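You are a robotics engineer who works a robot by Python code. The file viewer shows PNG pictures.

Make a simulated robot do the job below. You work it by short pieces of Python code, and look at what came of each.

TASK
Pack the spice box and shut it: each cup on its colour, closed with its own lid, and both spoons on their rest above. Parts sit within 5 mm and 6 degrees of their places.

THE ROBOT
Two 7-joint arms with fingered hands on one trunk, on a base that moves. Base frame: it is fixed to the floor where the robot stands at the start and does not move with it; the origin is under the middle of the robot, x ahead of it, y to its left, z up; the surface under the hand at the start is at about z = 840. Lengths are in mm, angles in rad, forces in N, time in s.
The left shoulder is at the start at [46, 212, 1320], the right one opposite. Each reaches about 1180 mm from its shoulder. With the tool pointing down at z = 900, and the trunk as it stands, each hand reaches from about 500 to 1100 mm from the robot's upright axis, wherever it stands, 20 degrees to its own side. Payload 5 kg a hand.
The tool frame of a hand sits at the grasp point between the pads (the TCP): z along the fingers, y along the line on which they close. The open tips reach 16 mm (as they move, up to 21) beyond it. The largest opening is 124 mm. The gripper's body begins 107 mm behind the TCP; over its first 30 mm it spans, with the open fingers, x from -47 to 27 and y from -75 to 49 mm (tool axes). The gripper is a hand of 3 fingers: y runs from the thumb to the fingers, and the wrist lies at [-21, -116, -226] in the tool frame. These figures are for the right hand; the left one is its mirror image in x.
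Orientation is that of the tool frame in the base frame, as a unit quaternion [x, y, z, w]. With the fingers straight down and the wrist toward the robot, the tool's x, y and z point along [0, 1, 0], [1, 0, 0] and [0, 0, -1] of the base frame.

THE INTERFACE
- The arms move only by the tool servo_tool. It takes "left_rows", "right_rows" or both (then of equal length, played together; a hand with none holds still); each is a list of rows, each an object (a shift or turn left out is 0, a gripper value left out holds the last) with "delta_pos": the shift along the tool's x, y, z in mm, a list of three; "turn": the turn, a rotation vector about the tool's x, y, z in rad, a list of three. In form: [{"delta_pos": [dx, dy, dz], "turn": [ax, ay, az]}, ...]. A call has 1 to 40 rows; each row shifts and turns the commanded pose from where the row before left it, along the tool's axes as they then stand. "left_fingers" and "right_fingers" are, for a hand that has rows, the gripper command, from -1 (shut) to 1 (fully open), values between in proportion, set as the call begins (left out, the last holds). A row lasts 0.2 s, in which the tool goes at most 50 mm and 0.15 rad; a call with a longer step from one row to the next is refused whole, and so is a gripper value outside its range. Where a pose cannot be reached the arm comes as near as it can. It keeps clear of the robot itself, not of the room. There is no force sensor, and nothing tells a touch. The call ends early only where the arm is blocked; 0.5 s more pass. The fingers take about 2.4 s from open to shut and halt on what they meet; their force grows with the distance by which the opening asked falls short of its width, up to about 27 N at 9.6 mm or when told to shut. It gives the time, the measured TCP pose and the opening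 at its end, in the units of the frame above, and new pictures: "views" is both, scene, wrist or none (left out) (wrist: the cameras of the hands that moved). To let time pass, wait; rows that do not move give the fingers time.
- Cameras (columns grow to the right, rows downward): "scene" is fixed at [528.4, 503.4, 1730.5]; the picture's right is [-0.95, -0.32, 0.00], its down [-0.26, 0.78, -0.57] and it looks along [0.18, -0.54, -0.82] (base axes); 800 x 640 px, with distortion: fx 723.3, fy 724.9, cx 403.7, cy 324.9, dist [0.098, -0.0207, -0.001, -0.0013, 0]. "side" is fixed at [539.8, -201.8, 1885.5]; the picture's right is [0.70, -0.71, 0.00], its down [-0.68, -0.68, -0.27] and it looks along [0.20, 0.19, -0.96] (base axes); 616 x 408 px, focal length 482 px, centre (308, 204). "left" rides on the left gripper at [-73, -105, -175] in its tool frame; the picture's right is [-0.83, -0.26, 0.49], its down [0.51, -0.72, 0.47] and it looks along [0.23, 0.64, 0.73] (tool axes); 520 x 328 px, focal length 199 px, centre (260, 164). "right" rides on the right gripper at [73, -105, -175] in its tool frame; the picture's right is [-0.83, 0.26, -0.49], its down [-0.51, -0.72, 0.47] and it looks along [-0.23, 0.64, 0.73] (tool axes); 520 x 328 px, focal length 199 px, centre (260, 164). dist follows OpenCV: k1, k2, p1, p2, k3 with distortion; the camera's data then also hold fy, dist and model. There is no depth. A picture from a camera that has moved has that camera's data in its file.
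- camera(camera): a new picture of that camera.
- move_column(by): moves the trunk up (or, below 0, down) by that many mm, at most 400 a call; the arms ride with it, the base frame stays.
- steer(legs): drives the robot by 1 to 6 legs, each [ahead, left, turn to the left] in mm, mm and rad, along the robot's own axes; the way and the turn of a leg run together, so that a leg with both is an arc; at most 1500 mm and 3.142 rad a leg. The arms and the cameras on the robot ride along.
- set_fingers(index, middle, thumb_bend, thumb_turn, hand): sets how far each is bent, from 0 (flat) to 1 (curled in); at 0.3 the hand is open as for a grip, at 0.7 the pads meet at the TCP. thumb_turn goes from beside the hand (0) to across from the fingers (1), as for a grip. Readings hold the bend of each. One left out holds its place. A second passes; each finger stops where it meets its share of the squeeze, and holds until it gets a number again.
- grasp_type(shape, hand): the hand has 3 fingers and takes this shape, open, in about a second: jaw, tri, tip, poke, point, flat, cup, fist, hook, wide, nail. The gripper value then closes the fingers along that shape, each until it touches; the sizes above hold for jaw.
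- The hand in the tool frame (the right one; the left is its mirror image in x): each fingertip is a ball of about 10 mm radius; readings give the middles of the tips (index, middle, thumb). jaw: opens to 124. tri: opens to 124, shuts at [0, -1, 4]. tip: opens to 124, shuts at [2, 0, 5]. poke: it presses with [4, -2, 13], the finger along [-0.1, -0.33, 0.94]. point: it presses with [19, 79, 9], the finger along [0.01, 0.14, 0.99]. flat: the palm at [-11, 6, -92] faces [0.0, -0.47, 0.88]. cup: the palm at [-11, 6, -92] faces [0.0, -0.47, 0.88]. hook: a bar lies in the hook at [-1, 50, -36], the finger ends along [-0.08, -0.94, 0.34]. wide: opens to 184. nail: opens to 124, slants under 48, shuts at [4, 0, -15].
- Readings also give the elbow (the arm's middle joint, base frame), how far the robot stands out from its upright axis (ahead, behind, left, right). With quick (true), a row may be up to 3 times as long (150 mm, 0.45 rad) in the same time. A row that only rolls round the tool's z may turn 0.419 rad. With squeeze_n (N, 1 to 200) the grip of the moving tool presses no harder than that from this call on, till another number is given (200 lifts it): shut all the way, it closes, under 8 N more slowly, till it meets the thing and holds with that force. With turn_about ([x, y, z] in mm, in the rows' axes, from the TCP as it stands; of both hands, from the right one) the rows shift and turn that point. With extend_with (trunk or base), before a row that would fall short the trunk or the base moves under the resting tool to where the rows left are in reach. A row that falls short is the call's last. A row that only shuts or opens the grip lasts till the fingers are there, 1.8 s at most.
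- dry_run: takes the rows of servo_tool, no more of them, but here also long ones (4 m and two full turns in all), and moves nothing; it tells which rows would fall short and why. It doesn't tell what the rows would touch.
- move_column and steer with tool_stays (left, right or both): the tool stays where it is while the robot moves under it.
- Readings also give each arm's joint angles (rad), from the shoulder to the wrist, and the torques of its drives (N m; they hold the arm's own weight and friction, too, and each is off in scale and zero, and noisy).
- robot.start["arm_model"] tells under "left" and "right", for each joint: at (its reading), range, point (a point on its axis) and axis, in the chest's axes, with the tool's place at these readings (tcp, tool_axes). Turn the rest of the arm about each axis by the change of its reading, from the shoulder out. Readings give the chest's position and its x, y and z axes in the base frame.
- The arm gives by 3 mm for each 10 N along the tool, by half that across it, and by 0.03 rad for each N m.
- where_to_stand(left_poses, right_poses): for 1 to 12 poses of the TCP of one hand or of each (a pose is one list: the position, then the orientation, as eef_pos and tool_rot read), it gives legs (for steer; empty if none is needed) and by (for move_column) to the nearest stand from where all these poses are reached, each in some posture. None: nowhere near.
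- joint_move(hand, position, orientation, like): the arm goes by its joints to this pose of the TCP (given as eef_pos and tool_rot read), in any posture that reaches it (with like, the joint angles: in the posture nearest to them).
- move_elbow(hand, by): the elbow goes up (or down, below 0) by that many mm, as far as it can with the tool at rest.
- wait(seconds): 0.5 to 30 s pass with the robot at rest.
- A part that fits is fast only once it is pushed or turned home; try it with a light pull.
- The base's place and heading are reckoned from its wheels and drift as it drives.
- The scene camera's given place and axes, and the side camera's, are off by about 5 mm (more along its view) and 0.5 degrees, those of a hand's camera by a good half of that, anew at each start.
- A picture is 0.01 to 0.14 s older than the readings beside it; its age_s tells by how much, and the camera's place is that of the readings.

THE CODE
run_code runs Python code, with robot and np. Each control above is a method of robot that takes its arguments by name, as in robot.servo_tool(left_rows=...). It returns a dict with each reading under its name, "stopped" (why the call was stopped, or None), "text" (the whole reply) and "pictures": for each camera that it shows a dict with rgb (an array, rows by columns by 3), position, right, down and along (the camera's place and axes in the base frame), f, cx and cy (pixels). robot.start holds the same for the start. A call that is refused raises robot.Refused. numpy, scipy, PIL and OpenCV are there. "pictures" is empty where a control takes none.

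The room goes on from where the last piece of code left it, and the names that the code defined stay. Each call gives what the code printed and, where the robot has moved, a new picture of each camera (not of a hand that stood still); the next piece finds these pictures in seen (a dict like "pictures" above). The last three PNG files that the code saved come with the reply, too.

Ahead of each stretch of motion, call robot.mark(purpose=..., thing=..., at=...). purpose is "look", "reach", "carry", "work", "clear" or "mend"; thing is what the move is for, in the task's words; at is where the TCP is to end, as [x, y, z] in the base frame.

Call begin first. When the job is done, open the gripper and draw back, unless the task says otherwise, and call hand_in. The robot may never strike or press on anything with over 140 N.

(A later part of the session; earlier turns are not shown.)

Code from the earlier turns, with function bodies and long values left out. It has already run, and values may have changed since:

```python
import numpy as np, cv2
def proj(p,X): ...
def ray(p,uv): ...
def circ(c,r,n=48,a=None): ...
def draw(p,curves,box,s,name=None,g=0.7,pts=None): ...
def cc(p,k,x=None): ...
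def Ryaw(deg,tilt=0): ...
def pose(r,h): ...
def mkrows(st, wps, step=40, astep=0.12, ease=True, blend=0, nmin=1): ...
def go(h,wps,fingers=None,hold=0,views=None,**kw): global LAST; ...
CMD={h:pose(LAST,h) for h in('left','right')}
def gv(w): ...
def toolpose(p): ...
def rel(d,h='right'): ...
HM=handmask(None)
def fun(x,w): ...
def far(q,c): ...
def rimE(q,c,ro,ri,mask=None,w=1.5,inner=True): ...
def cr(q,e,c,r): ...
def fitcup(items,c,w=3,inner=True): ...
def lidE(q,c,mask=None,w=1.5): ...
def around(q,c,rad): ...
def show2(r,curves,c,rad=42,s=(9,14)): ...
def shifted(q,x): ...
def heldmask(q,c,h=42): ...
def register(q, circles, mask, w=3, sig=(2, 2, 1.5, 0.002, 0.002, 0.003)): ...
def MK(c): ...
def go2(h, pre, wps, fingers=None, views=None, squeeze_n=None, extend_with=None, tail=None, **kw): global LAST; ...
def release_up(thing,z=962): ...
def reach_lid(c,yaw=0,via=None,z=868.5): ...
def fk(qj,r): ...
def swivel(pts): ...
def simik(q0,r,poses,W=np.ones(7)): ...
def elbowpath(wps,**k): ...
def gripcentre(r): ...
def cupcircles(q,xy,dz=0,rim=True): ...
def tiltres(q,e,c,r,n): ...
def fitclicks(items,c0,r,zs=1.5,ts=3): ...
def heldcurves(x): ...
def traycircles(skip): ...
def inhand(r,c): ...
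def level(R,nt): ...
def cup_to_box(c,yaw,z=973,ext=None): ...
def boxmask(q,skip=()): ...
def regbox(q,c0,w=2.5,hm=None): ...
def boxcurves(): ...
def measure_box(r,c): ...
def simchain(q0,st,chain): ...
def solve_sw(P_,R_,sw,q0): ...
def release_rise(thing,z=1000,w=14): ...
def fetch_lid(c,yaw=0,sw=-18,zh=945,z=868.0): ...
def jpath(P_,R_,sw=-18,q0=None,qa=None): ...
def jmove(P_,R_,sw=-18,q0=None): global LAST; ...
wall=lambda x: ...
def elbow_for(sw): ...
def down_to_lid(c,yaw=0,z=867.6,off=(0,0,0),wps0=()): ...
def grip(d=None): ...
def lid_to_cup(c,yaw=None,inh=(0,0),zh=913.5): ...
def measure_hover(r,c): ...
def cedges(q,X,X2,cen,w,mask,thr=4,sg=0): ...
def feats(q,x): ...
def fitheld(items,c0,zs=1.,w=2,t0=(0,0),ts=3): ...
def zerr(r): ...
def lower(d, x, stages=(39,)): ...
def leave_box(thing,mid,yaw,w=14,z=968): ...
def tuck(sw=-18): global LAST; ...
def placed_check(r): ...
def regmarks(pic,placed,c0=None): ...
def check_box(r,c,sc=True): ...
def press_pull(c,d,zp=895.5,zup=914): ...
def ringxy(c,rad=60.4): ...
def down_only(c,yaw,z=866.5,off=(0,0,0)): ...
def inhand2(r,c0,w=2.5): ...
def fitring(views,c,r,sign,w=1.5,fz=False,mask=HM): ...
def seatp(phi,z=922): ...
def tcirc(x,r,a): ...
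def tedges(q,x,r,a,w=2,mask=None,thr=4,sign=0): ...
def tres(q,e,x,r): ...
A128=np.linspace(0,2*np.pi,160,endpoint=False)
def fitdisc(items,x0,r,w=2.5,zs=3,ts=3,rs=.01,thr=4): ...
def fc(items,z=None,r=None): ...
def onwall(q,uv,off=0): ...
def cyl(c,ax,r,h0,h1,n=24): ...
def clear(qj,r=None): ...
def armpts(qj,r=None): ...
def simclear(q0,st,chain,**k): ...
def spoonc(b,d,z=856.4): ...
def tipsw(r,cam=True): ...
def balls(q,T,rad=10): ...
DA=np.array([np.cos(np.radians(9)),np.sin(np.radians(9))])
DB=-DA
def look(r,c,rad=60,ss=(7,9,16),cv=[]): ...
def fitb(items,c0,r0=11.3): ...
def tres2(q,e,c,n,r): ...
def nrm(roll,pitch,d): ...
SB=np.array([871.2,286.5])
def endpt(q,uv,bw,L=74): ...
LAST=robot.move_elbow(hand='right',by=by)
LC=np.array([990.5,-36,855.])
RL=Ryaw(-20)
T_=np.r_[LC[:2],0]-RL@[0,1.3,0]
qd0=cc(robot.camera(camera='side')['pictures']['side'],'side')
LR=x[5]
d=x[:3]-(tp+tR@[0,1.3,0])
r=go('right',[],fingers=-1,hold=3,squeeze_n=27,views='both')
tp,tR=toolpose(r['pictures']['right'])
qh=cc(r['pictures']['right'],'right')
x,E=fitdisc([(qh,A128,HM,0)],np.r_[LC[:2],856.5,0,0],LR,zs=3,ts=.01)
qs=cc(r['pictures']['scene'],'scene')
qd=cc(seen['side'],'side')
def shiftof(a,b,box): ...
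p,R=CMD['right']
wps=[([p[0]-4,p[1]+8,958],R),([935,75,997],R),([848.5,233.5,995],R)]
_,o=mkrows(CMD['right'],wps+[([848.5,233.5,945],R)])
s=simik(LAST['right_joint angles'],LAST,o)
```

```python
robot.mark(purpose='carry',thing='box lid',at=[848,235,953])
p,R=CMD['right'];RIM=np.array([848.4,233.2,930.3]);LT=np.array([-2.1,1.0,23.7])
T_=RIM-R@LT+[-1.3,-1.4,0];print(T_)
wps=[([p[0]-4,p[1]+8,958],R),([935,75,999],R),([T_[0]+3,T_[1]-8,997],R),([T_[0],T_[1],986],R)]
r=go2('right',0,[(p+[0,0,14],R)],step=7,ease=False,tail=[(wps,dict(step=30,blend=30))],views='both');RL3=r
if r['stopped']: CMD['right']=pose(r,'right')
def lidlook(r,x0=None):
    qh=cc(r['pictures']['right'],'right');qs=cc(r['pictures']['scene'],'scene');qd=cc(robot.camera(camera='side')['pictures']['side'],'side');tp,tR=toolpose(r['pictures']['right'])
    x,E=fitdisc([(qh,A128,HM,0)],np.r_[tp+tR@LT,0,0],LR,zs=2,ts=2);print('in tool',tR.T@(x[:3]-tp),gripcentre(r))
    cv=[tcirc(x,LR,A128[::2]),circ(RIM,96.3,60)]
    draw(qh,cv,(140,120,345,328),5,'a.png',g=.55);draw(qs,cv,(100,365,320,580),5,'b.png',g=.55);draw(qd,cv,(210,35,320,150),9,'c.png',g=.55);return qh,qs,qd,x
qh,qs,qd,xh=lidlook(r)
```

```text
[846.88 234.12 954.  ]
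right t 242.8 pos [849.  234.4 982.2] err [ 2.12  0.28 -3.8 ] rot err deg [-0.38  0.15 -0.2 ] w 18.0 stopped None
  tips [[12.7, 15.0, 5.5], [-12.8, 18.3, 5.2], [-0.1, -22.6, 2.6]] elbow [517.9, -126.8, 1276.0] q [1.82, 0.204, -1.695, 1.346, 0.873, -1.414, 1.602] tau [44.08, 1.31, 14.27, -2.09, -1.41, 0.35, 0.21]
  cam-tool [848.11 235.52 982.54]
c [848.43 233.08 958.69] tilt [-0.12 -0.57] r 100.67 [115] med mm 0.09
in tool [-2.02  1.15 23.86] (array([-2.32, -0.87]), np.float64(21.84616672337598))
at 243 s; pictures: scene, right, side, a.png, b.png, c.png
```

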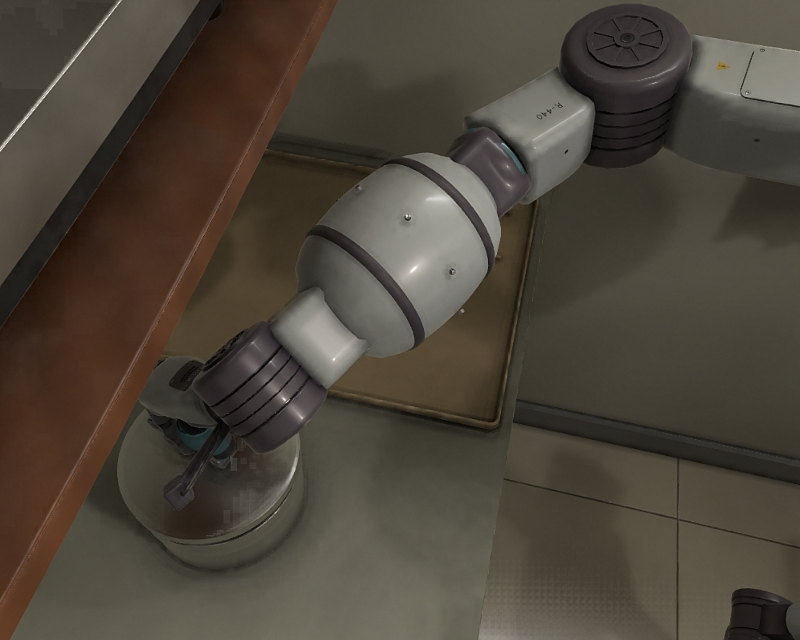

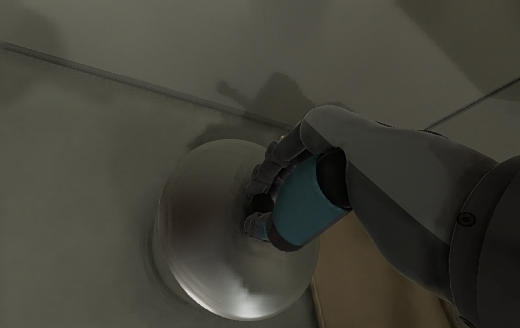

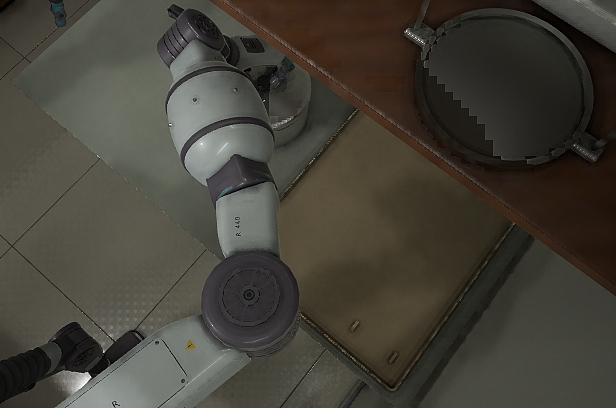

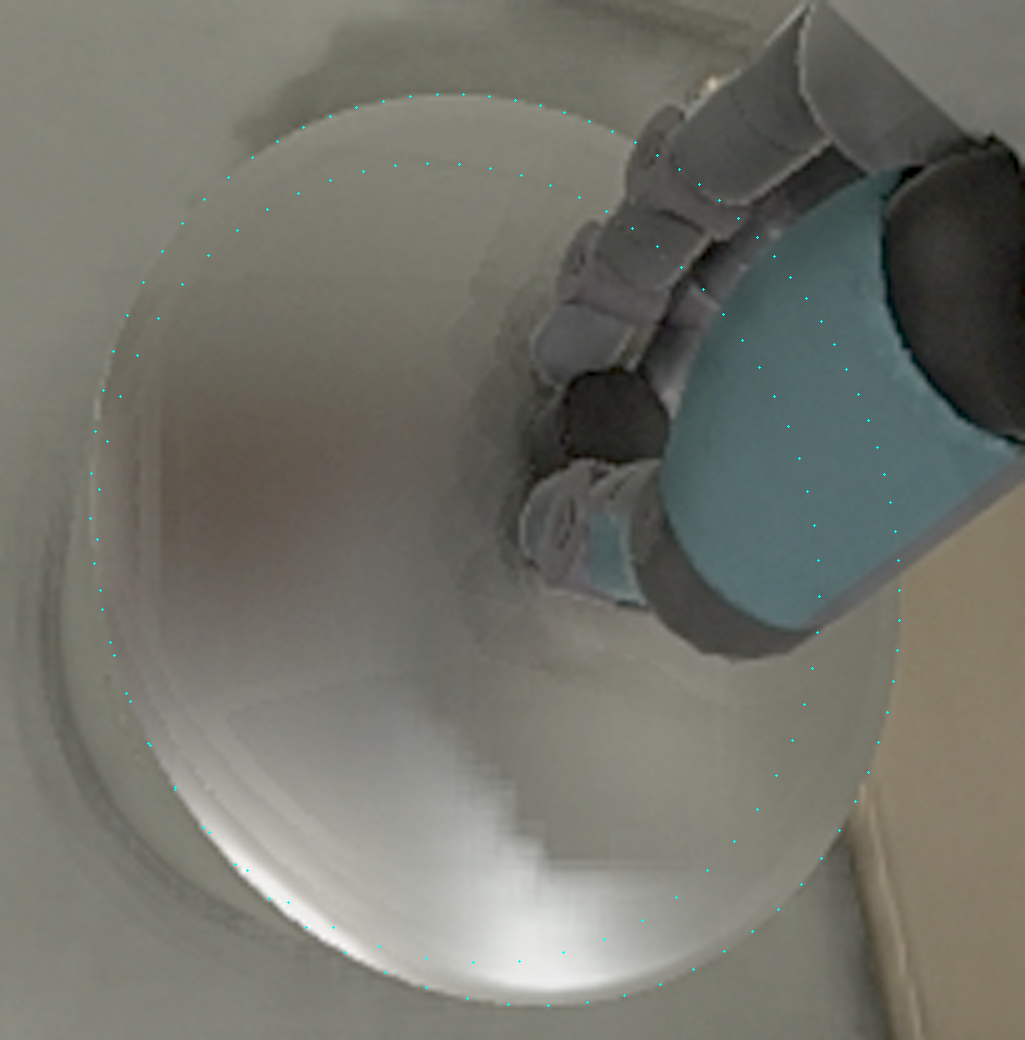

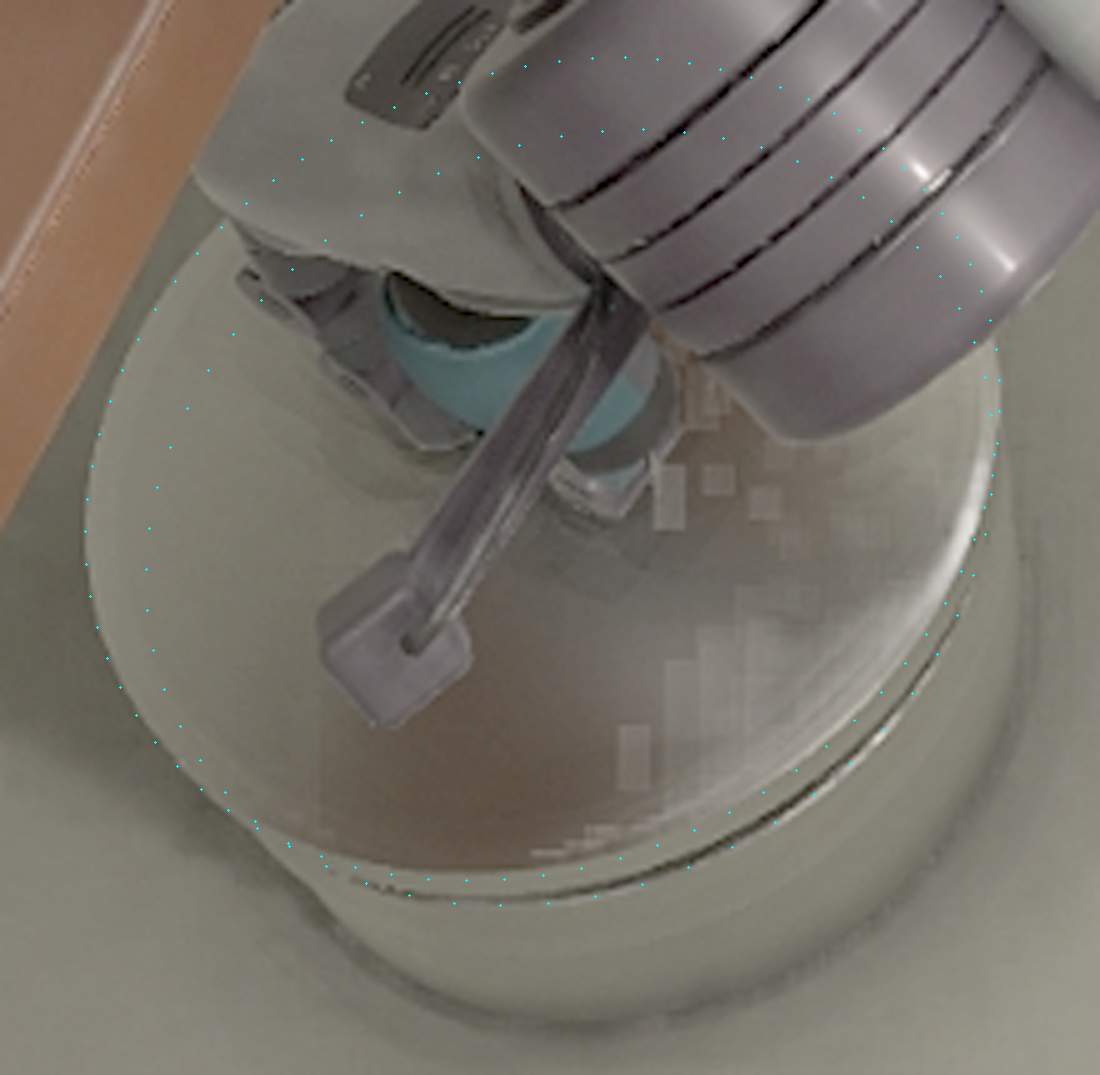

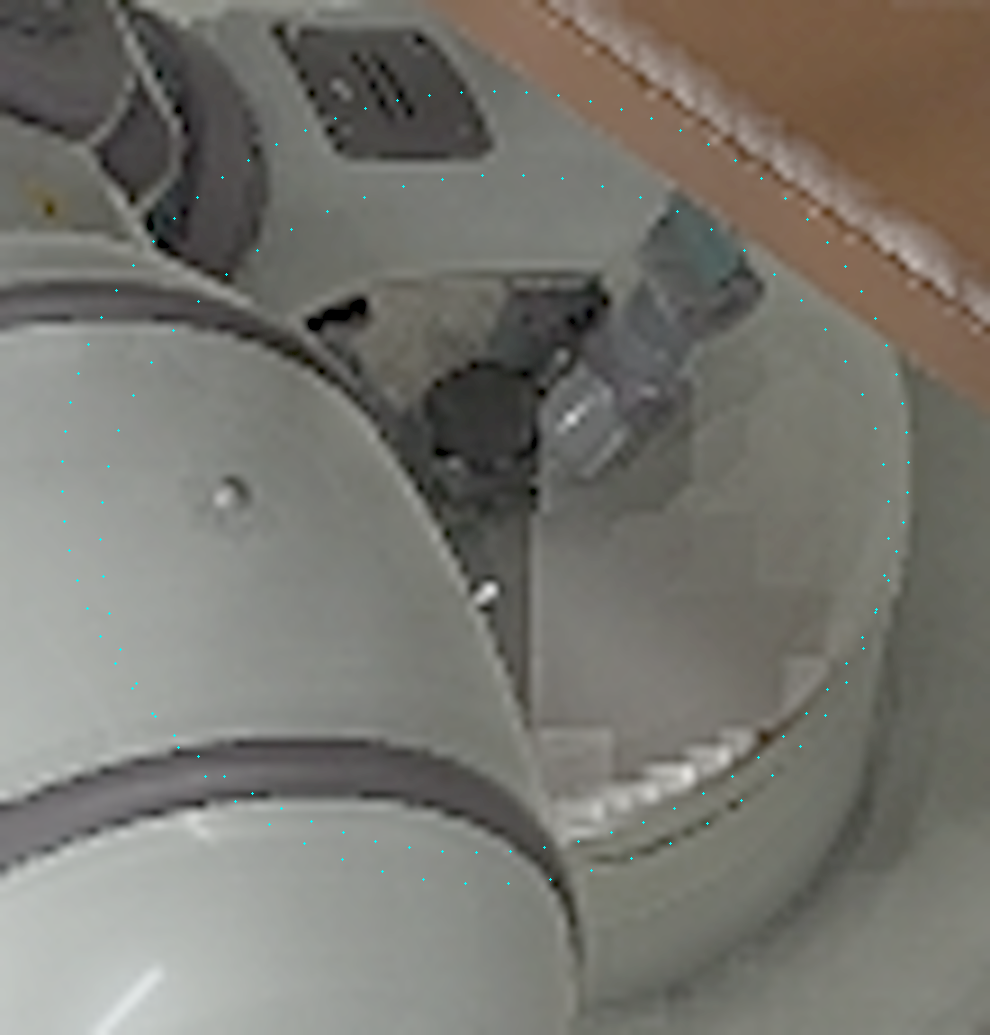

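```python
p,R=CMD['right'];nt=R.T@np.array([xh[3],xh[4],1])*[1,1,1];R1=level(R,nt/np.linalg.norm(nt))
r=go2('right',0,[(p+[0,0.4,-13.5],R1)],step=7,views='both');RL4=r
qh,qs,qd,xh=lidlook(r)
```

```text
right t 243.7 pos [847.  233.9 967.5] err [ 0.12 -0.62 -5.  ] rot err deg [-0.32 -0.04 -0.11] w 18.0 stopped None
  tips [[12.7, 15.0, 5.5], [-12.8, 18.3, 5.2], [-0.1, -22.6, 2.6]] elbow [521.8, -125.1, 1274.5] q [1.819, 0.197, -1.719, 1.337, 0.869, -1.398, 1.614] tau [45.56, 2.21, 14.55, -2.45, -1.43, 0.28, 0.1]
  cam-tool [849.17 234.97 967.22]
c [849.56 232.29 943.46] tilt [-0.2  -0.01] r 100.67 [114] med mm 0.09
in tool [-2.    1.17 23.8 ] (array([-2.32, -0.87]), np.float64(21.84616672337598))
at 244 s; pictures: scene, right, side, a.png, b.png, c.png
```

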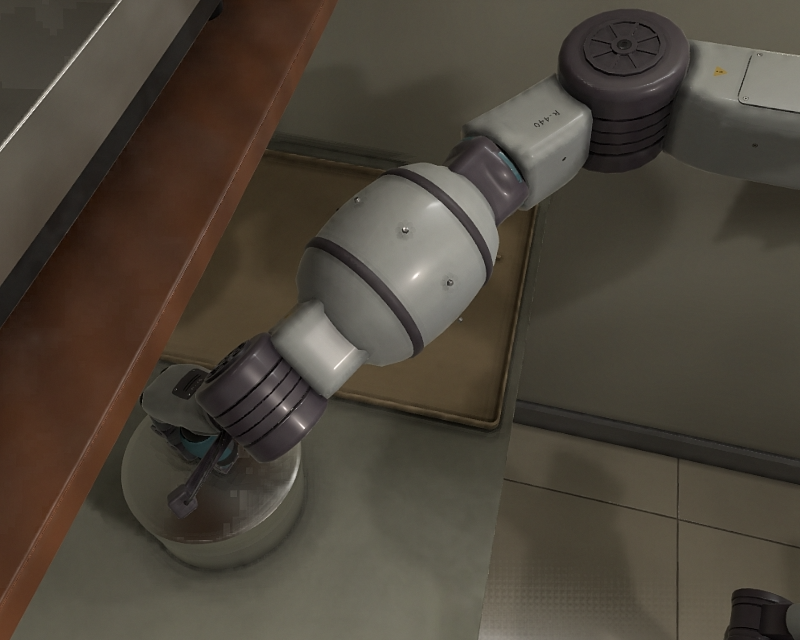

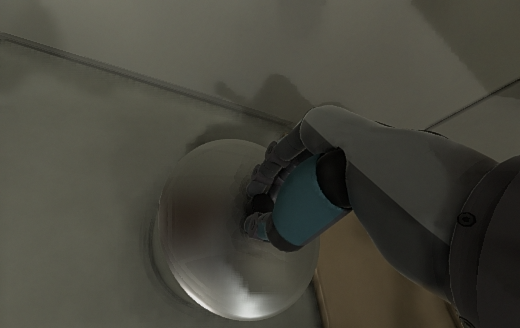

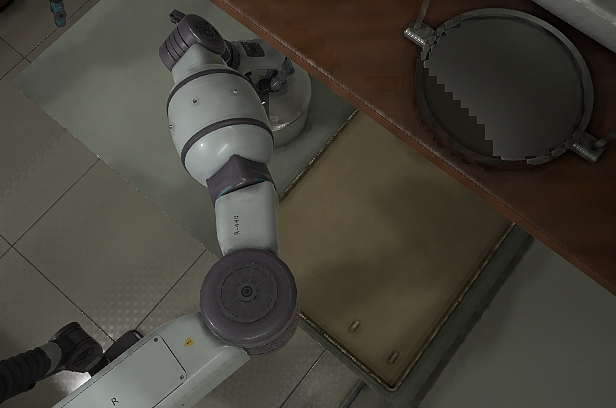

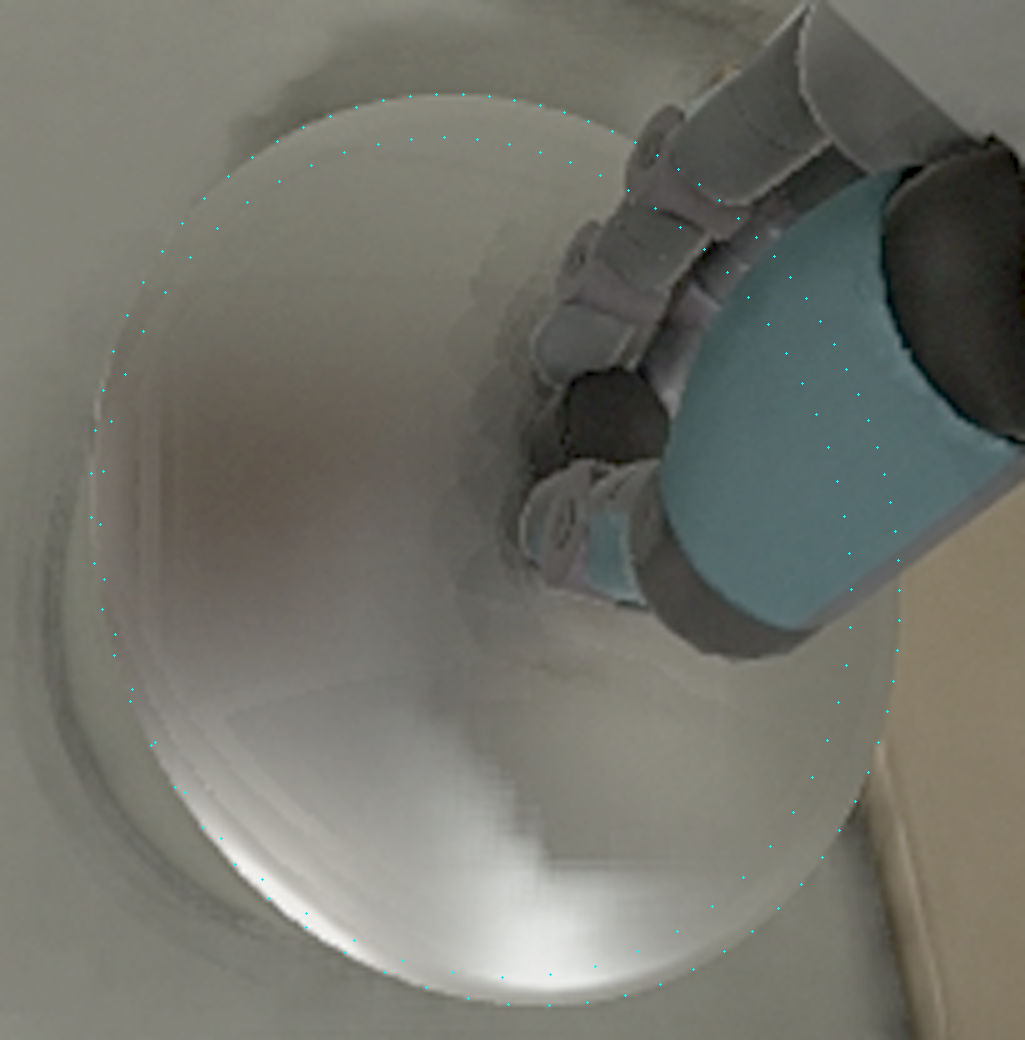

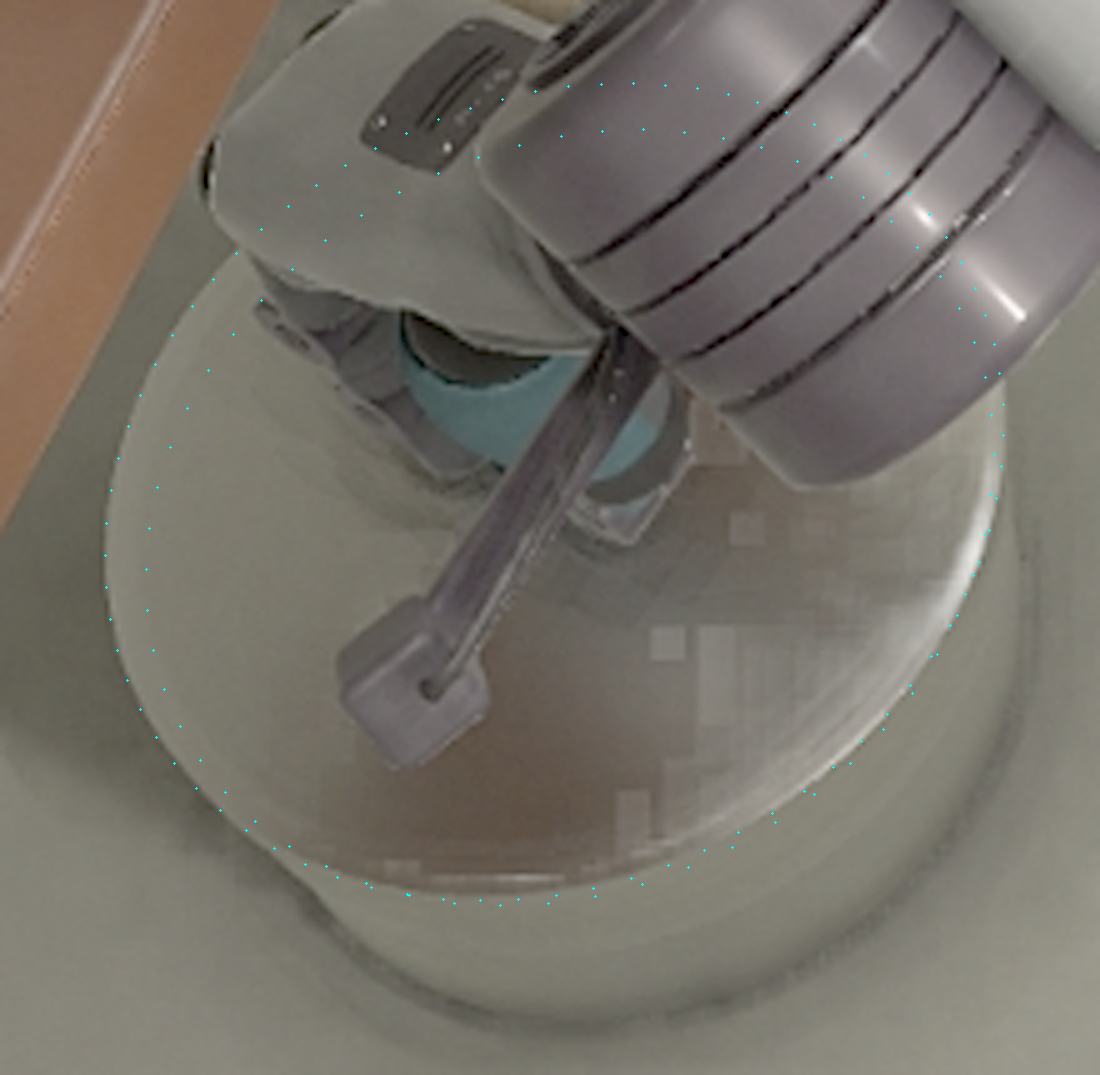

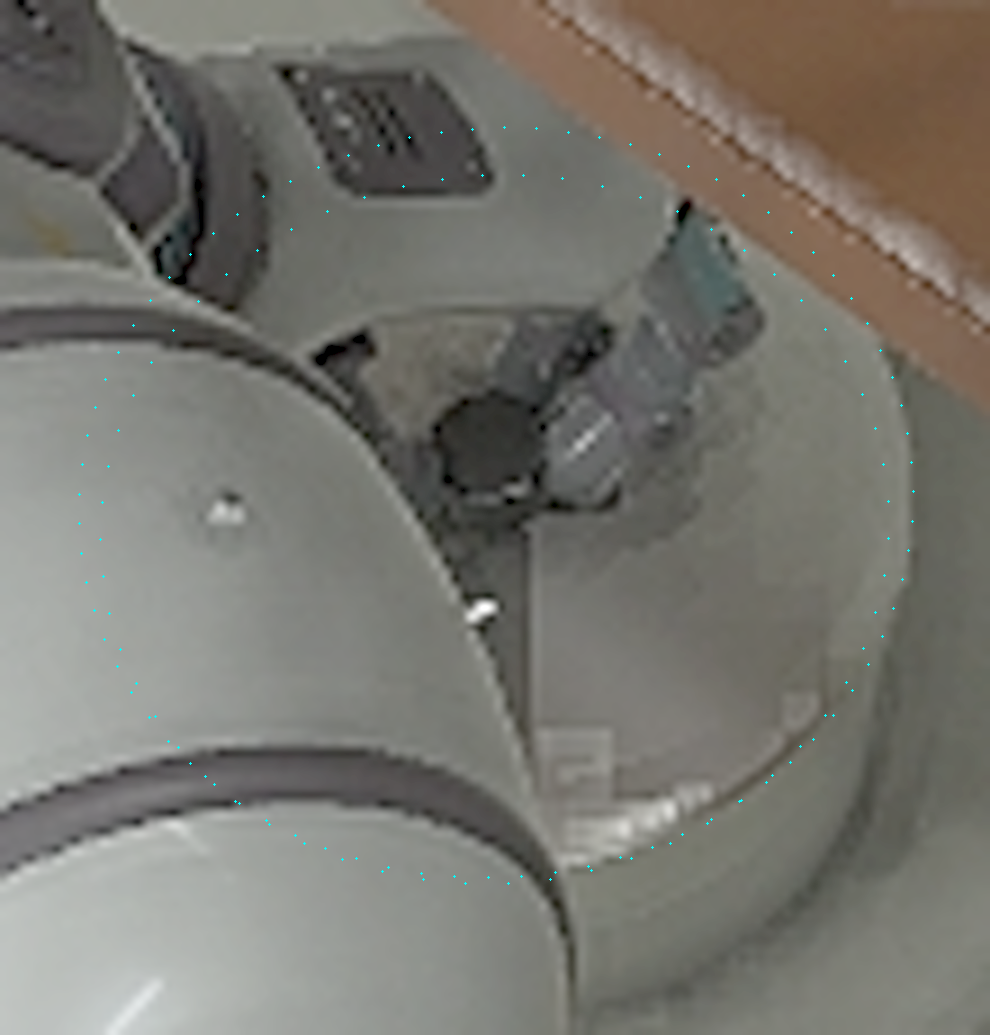

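```python
robot.mark(purpose='work',thing='box lid',at=[848,235,950])
p,R=CMD['right']
r=go2('right',0,[(p+[-0.9,0.8,-1.2],R),(p+[-0.9,0.8,-10],R)],step=2.6,ease=False,views='both');RL5=r
qh,qs,qd,xh=lidlook(r)
```

```text
right t 245.2 pos [847.2 236.1 957. ] err [ 1.22  0.78 -5.5 ] rot err deg [-0.33 -0.04 -0.2 ] w 18.2 stopped None
  tips [[12.7, 15.0, 5.5], [-13.2, 18.3, 5.1], [-0.1, -22.6, 2.6]] elbow [521.0, -122.8, 1265.6] q [1.805, 0.192, -1.721, 1.33, 0.859, -1.393, 1.62] tau [45.43, 1.75, 14.45, -1.82, -1.55, 0.21, 0.19]
  cam-tool [848.07 235.72 959.38]
c [848.41 232.55 935.61] tilt [-0.13 -0.22] r 100.67 [113] med mm 0.1
in tool [-2.51  1.31 23.81] (array([-2.47, -0.81]), np.float64(21.916293536775065))
at 245 s; pictures: scene, right, side, a.png, b.png, c.png
```

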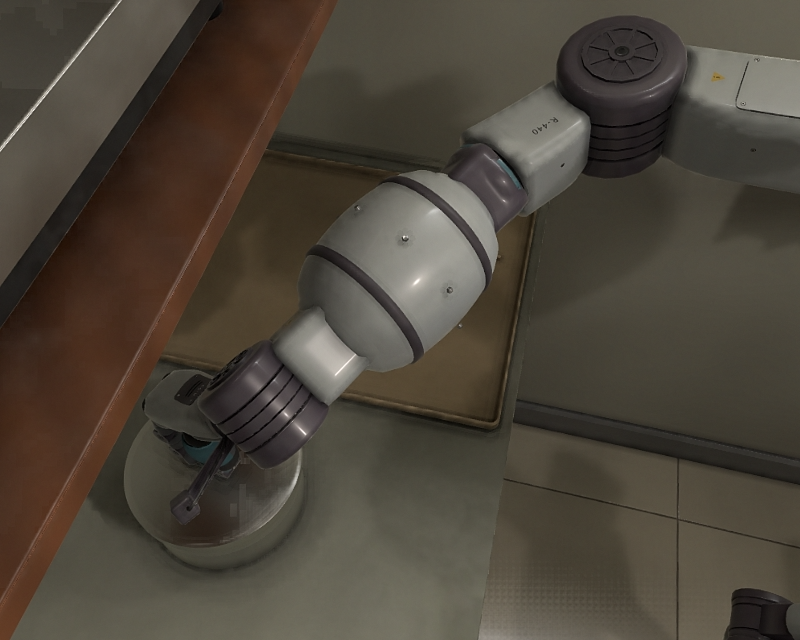

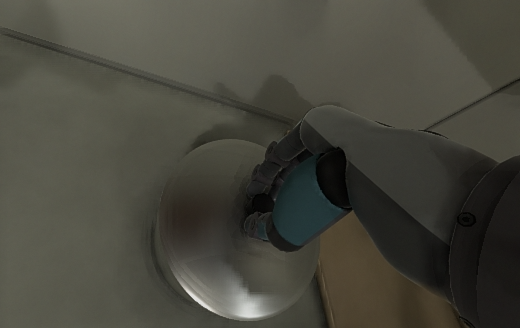

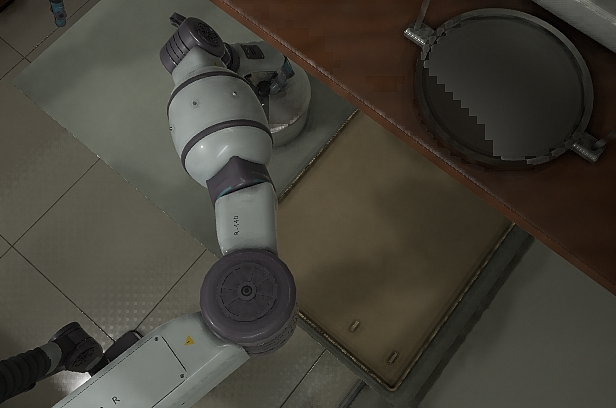

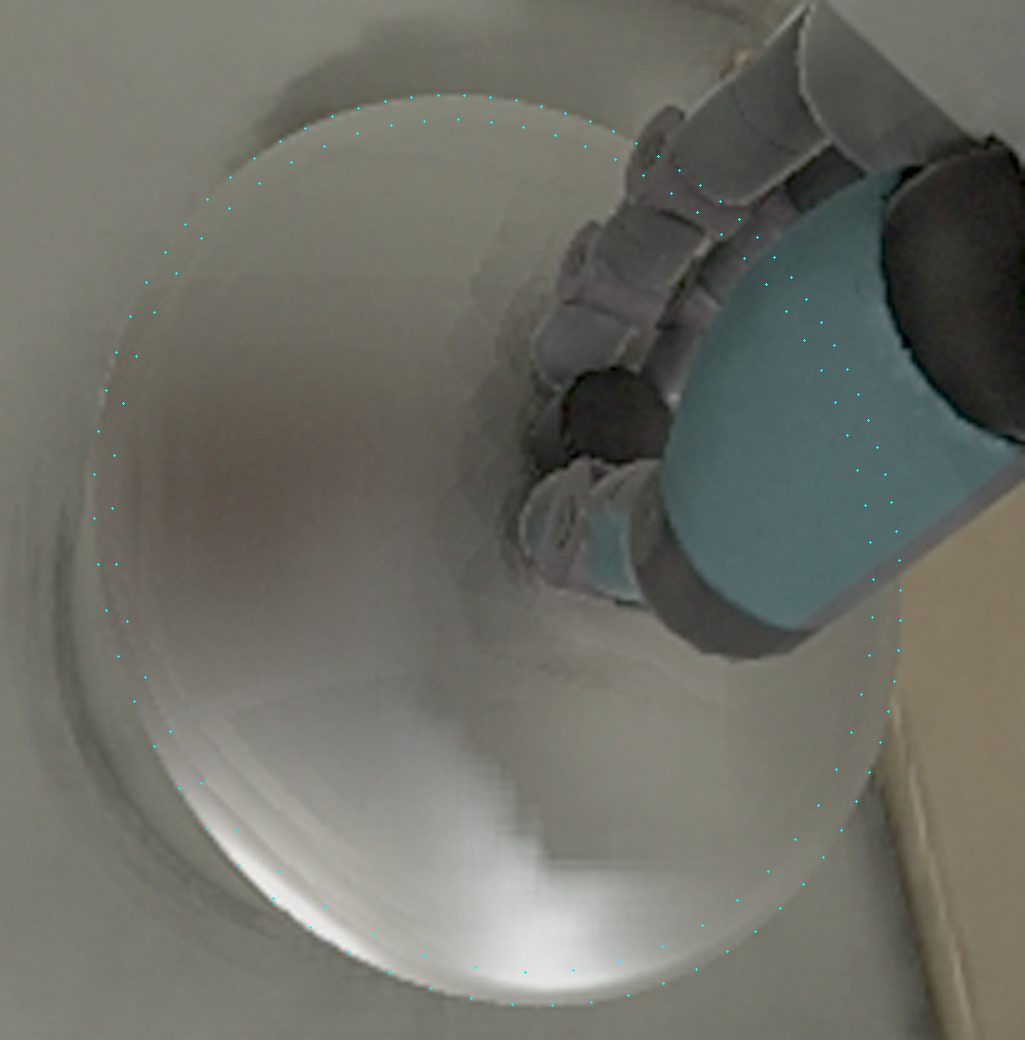

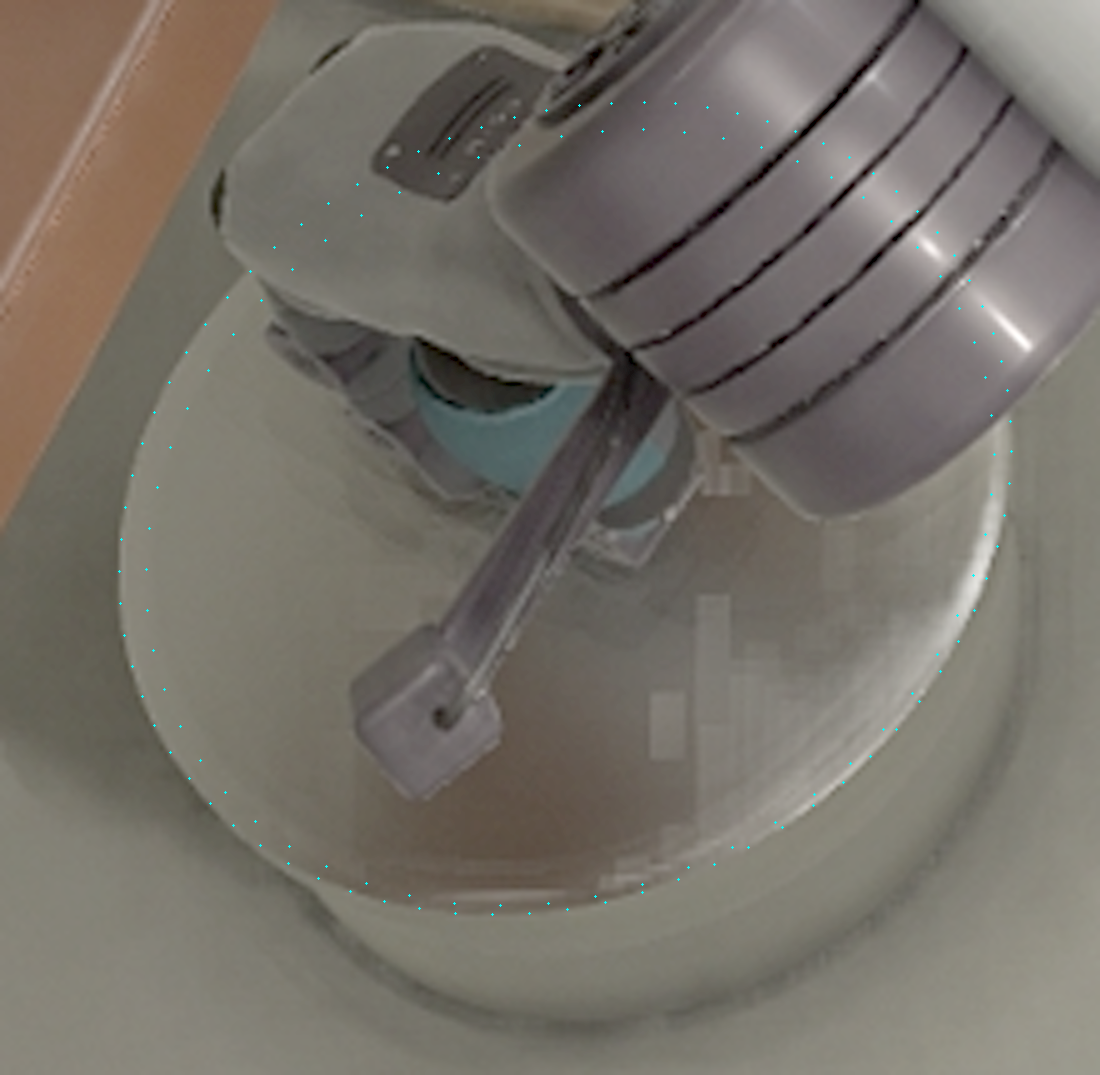

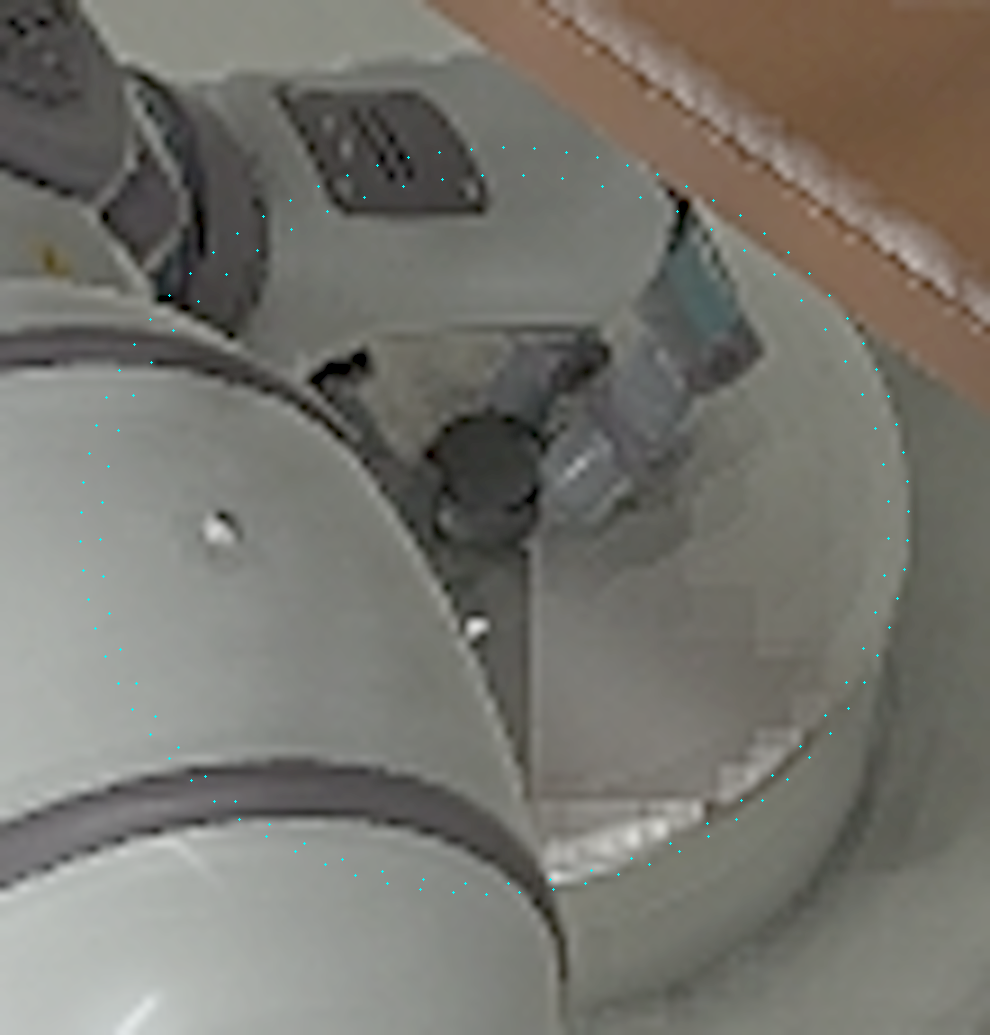

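```python
MS=np.zeros((640,800),np.uint8);cv2.fillPoly(MS,[np.array([[146,424],[130,350],[340,350],[340,462],[290,462],[250,480],[170,450]])],1);MS=MS>0
def lidz(r):
    q=cc(r['pictures']['scene'],'scene');x,E=fitdisc([(q,A128,MS,0)],np.r_[848.4,233,933,0,0],LR,zs=.01,ts=.01,w=2.5)
    v=ray(q,proj(q,x[:3])[0]);v=v/-v[2];dz=-((np.array([848.4,233.2])-x[:2])@v[:2])/(v[:2]@v[:2]);print('  scene z if centred',round(933+dz,2));return x
lidz(RL4);lidz(RL5)
r=go2('right',0,[rel([0,0,-9])],step=2.5,ease=False,views='both');RL6=r;lidz(r)
qh,qs,qd,xh=lidlook(r)
```

```text
c [848.15 232.37 933.  ] tilt [ 0. -0.] r 100.67 [25] med mm 0.39
  scene z if centred 933.65
c [849.83 232.08 933.  ] tilt [-0. -0.] r 100.68 [89] med mm 0.25
  scene z if centred 936.46
right t 246.1 pos [845.  235.9 955.5] err [-0.98  0.58  2.  ] rot err deg [-0.19 -0.23 -0.2 ] w 18.3 stopped None
  tips [[12.7, 15.0, 5.5], [-12.7, 17.9, 4.4], [-0.1, -22.6, 2.6]] elbow [522.4, -120.2, 1263.9] q [1.799, 0.192, -1.721, 1.328, 0.85, -1.389, 1.621] tau [36.95, 0.42, 9.85, -2.73, -0.12, 0.17, 0.08]
  cam-tool [847.96 236.91 956.33]
c [848.91 232.63 933.  ] tilt [-0. -0.] r 100.67 [89] med mm 0.11
  scene z if centred 934.43
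c [848.43 233.83 933.13] tilt [-0.1  -0.45] r 100.67 [113] med mm 0.1
in tool [-2.43  1.31 23.25] (array([-1.99, -0.98]), np.float64(21.70448984582132))
at 246 s; pictures: scene, side, a.png, b.png, c.png
```

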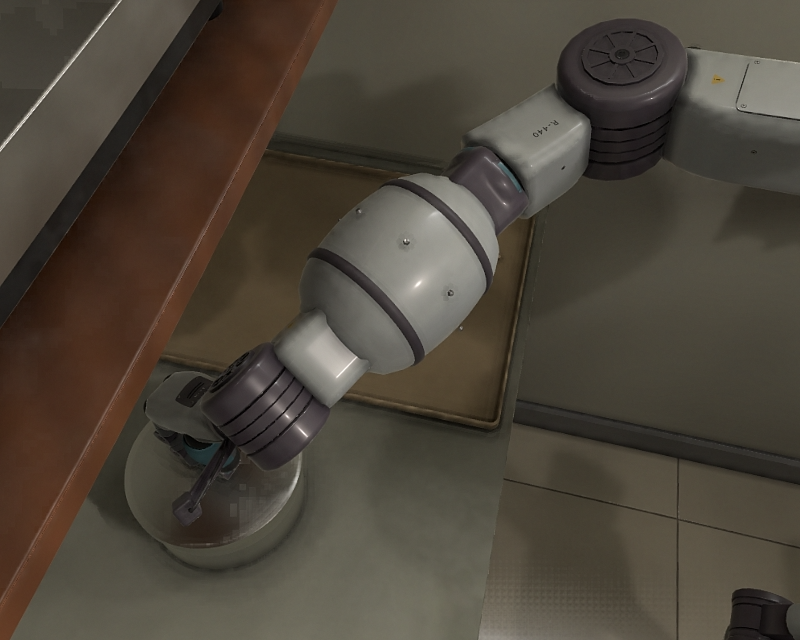

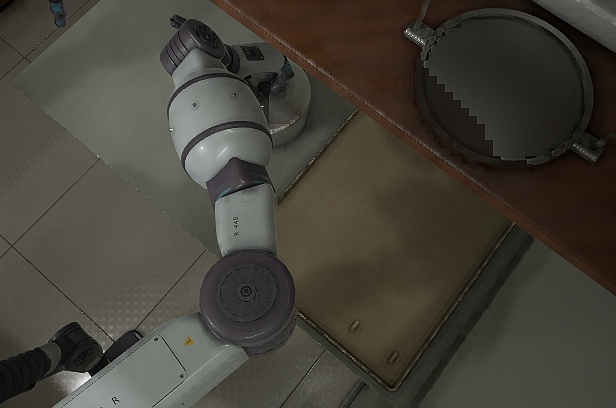

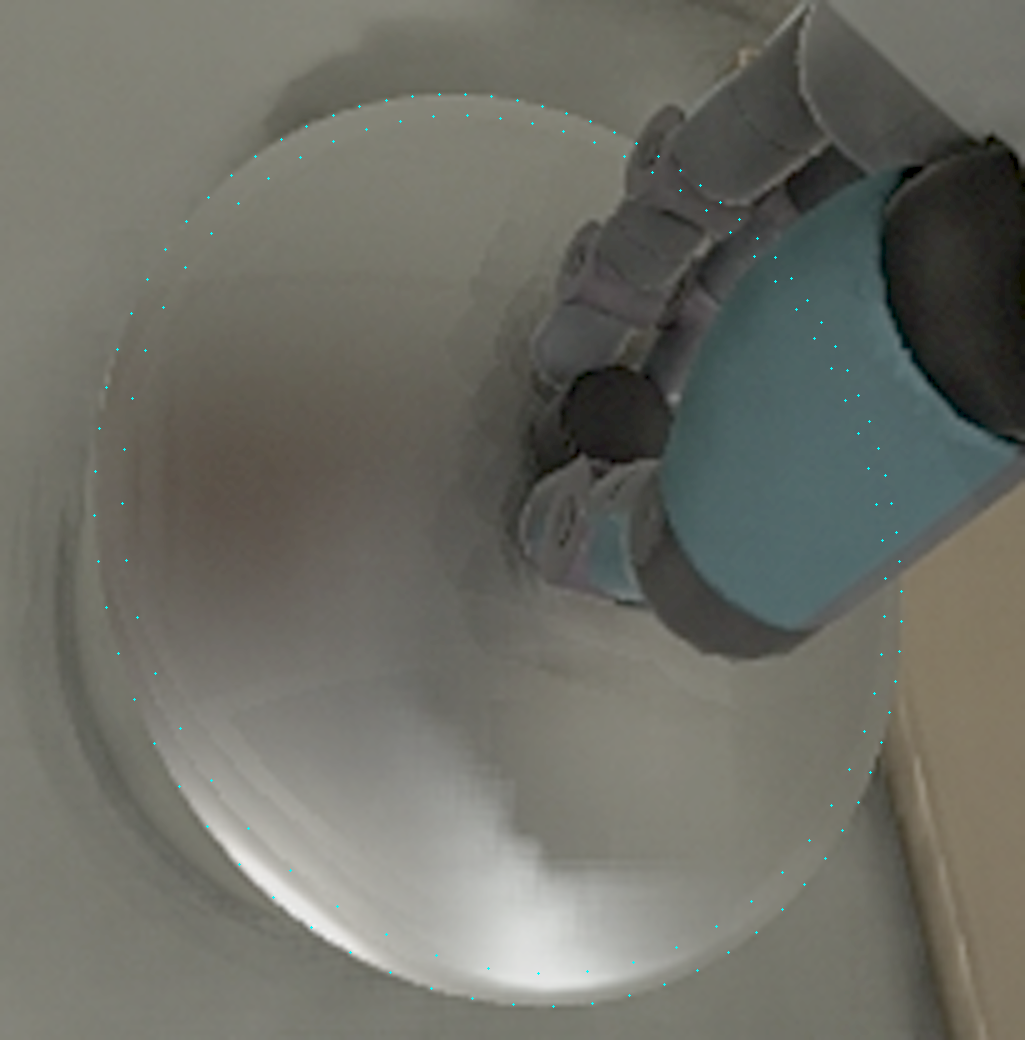

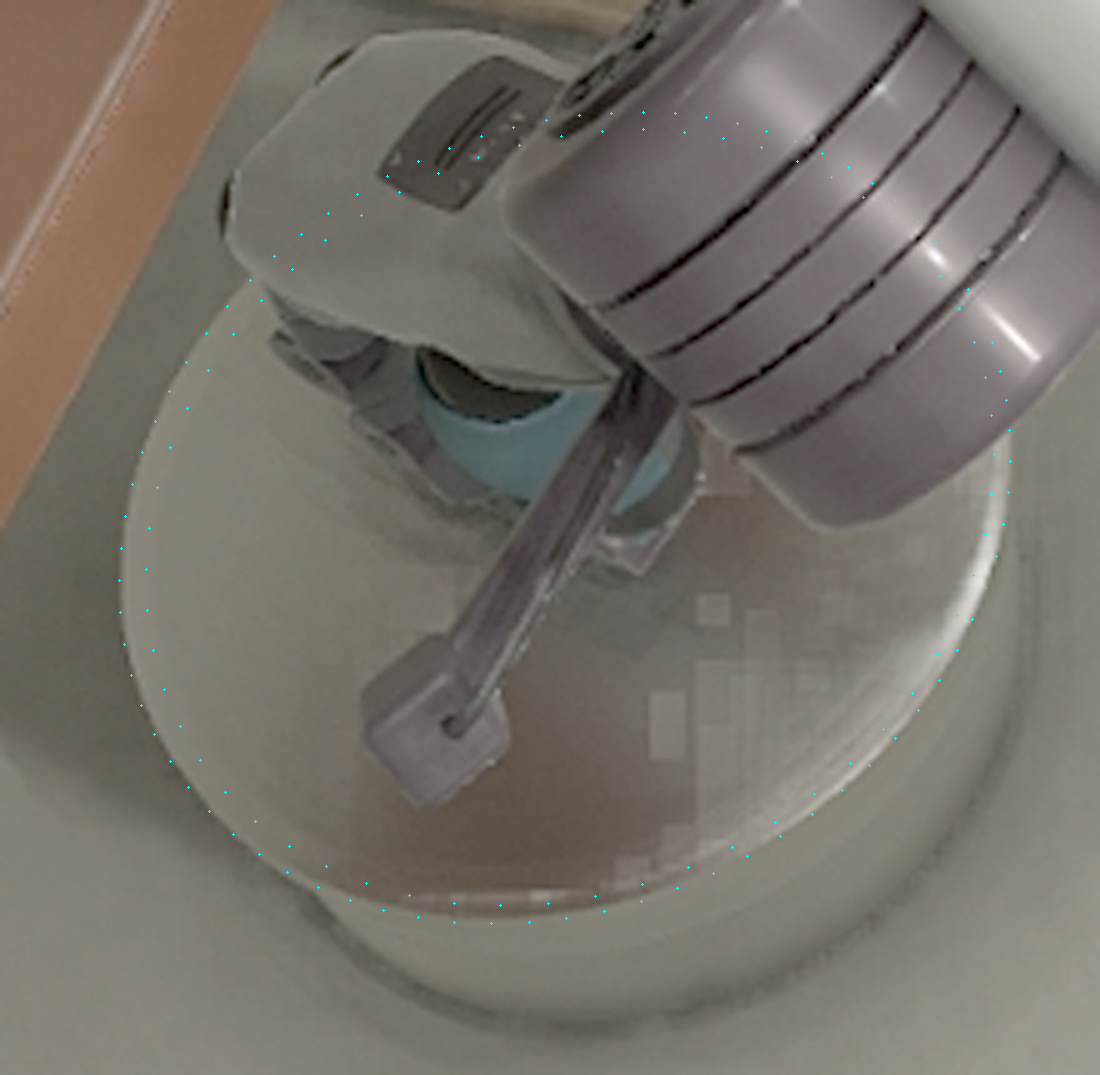

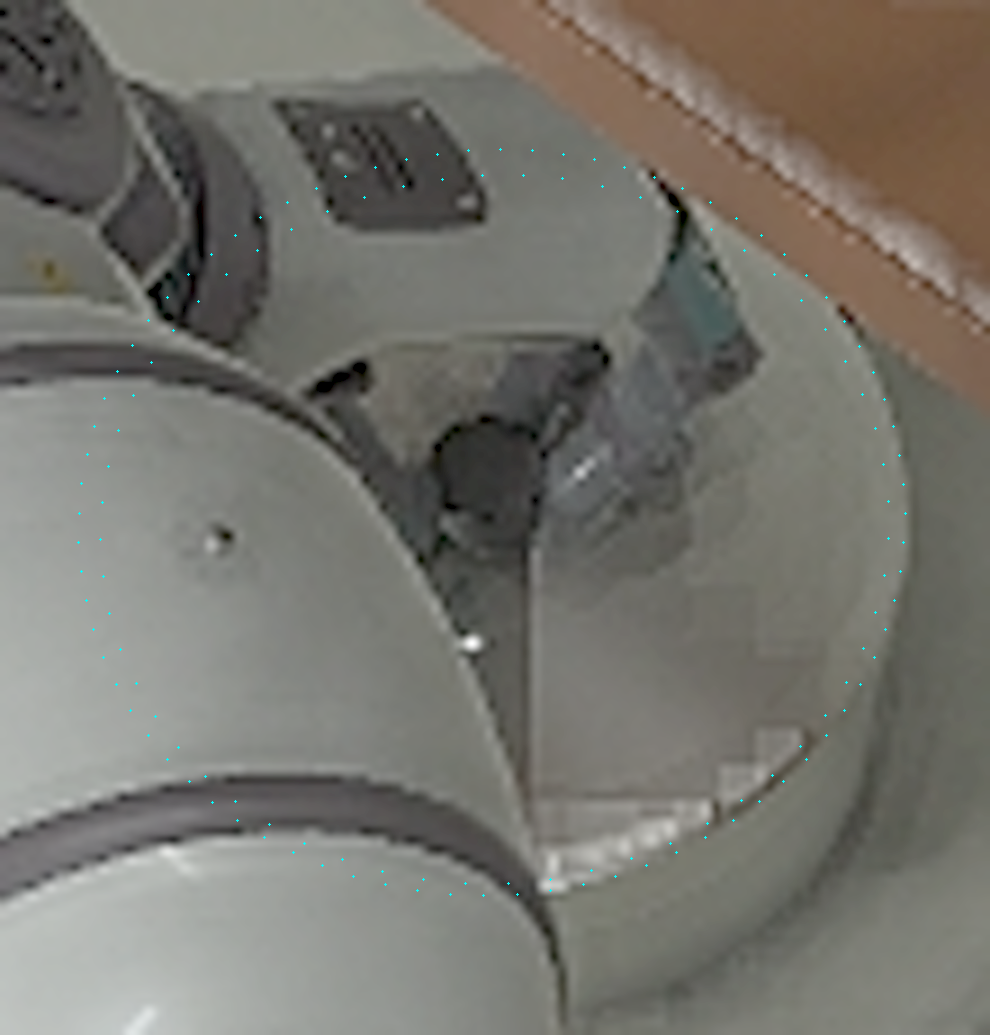

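```python
r=go2('right',0,[rel([0,0,-13])],step=3.3,ease=False,views='both');RL7=r;lidz(r)
qh,qs,qd,xh=lidlook(r)
```

```text
right t 247.2 pos [847.8 235.4 951.5] err [ 1.82  0.08 11.  ] rot err deg [-0.16 -0.48 -0.11] w 18.8 stopped None
  tips [[13.1, 14.4, 3.5], [-12.7, 17.9, 4.4], [0.1, -22.0, 3.3]] elbow [521.3, -123.0, 1258.6] q [1.791, 0.19, -1.719, 1.323, 0.84, -1.382, 1.621] tau [24.14, 1.42, 3.72, -1.42, 2.42, -0.4, -0.4]
  cam-tool [847.33 236.7  952.55]
c [848.06 232.93 933.  ] tilt [ 0. -0.] r 100.67 [89] med mm 0.13
  scene z if centred 932.84
c [847.69 233.42 931.66] tilt [ 0.02 -0.34] r 100.67 [115] med mm 0.1
in tool [-2.76  1.26 20.93] (array([-2.09, -0.7 ]), np.float64(21.413820392265137))
at 247 s; pictures: scene, right, side, a.png, b.png, c.png
```

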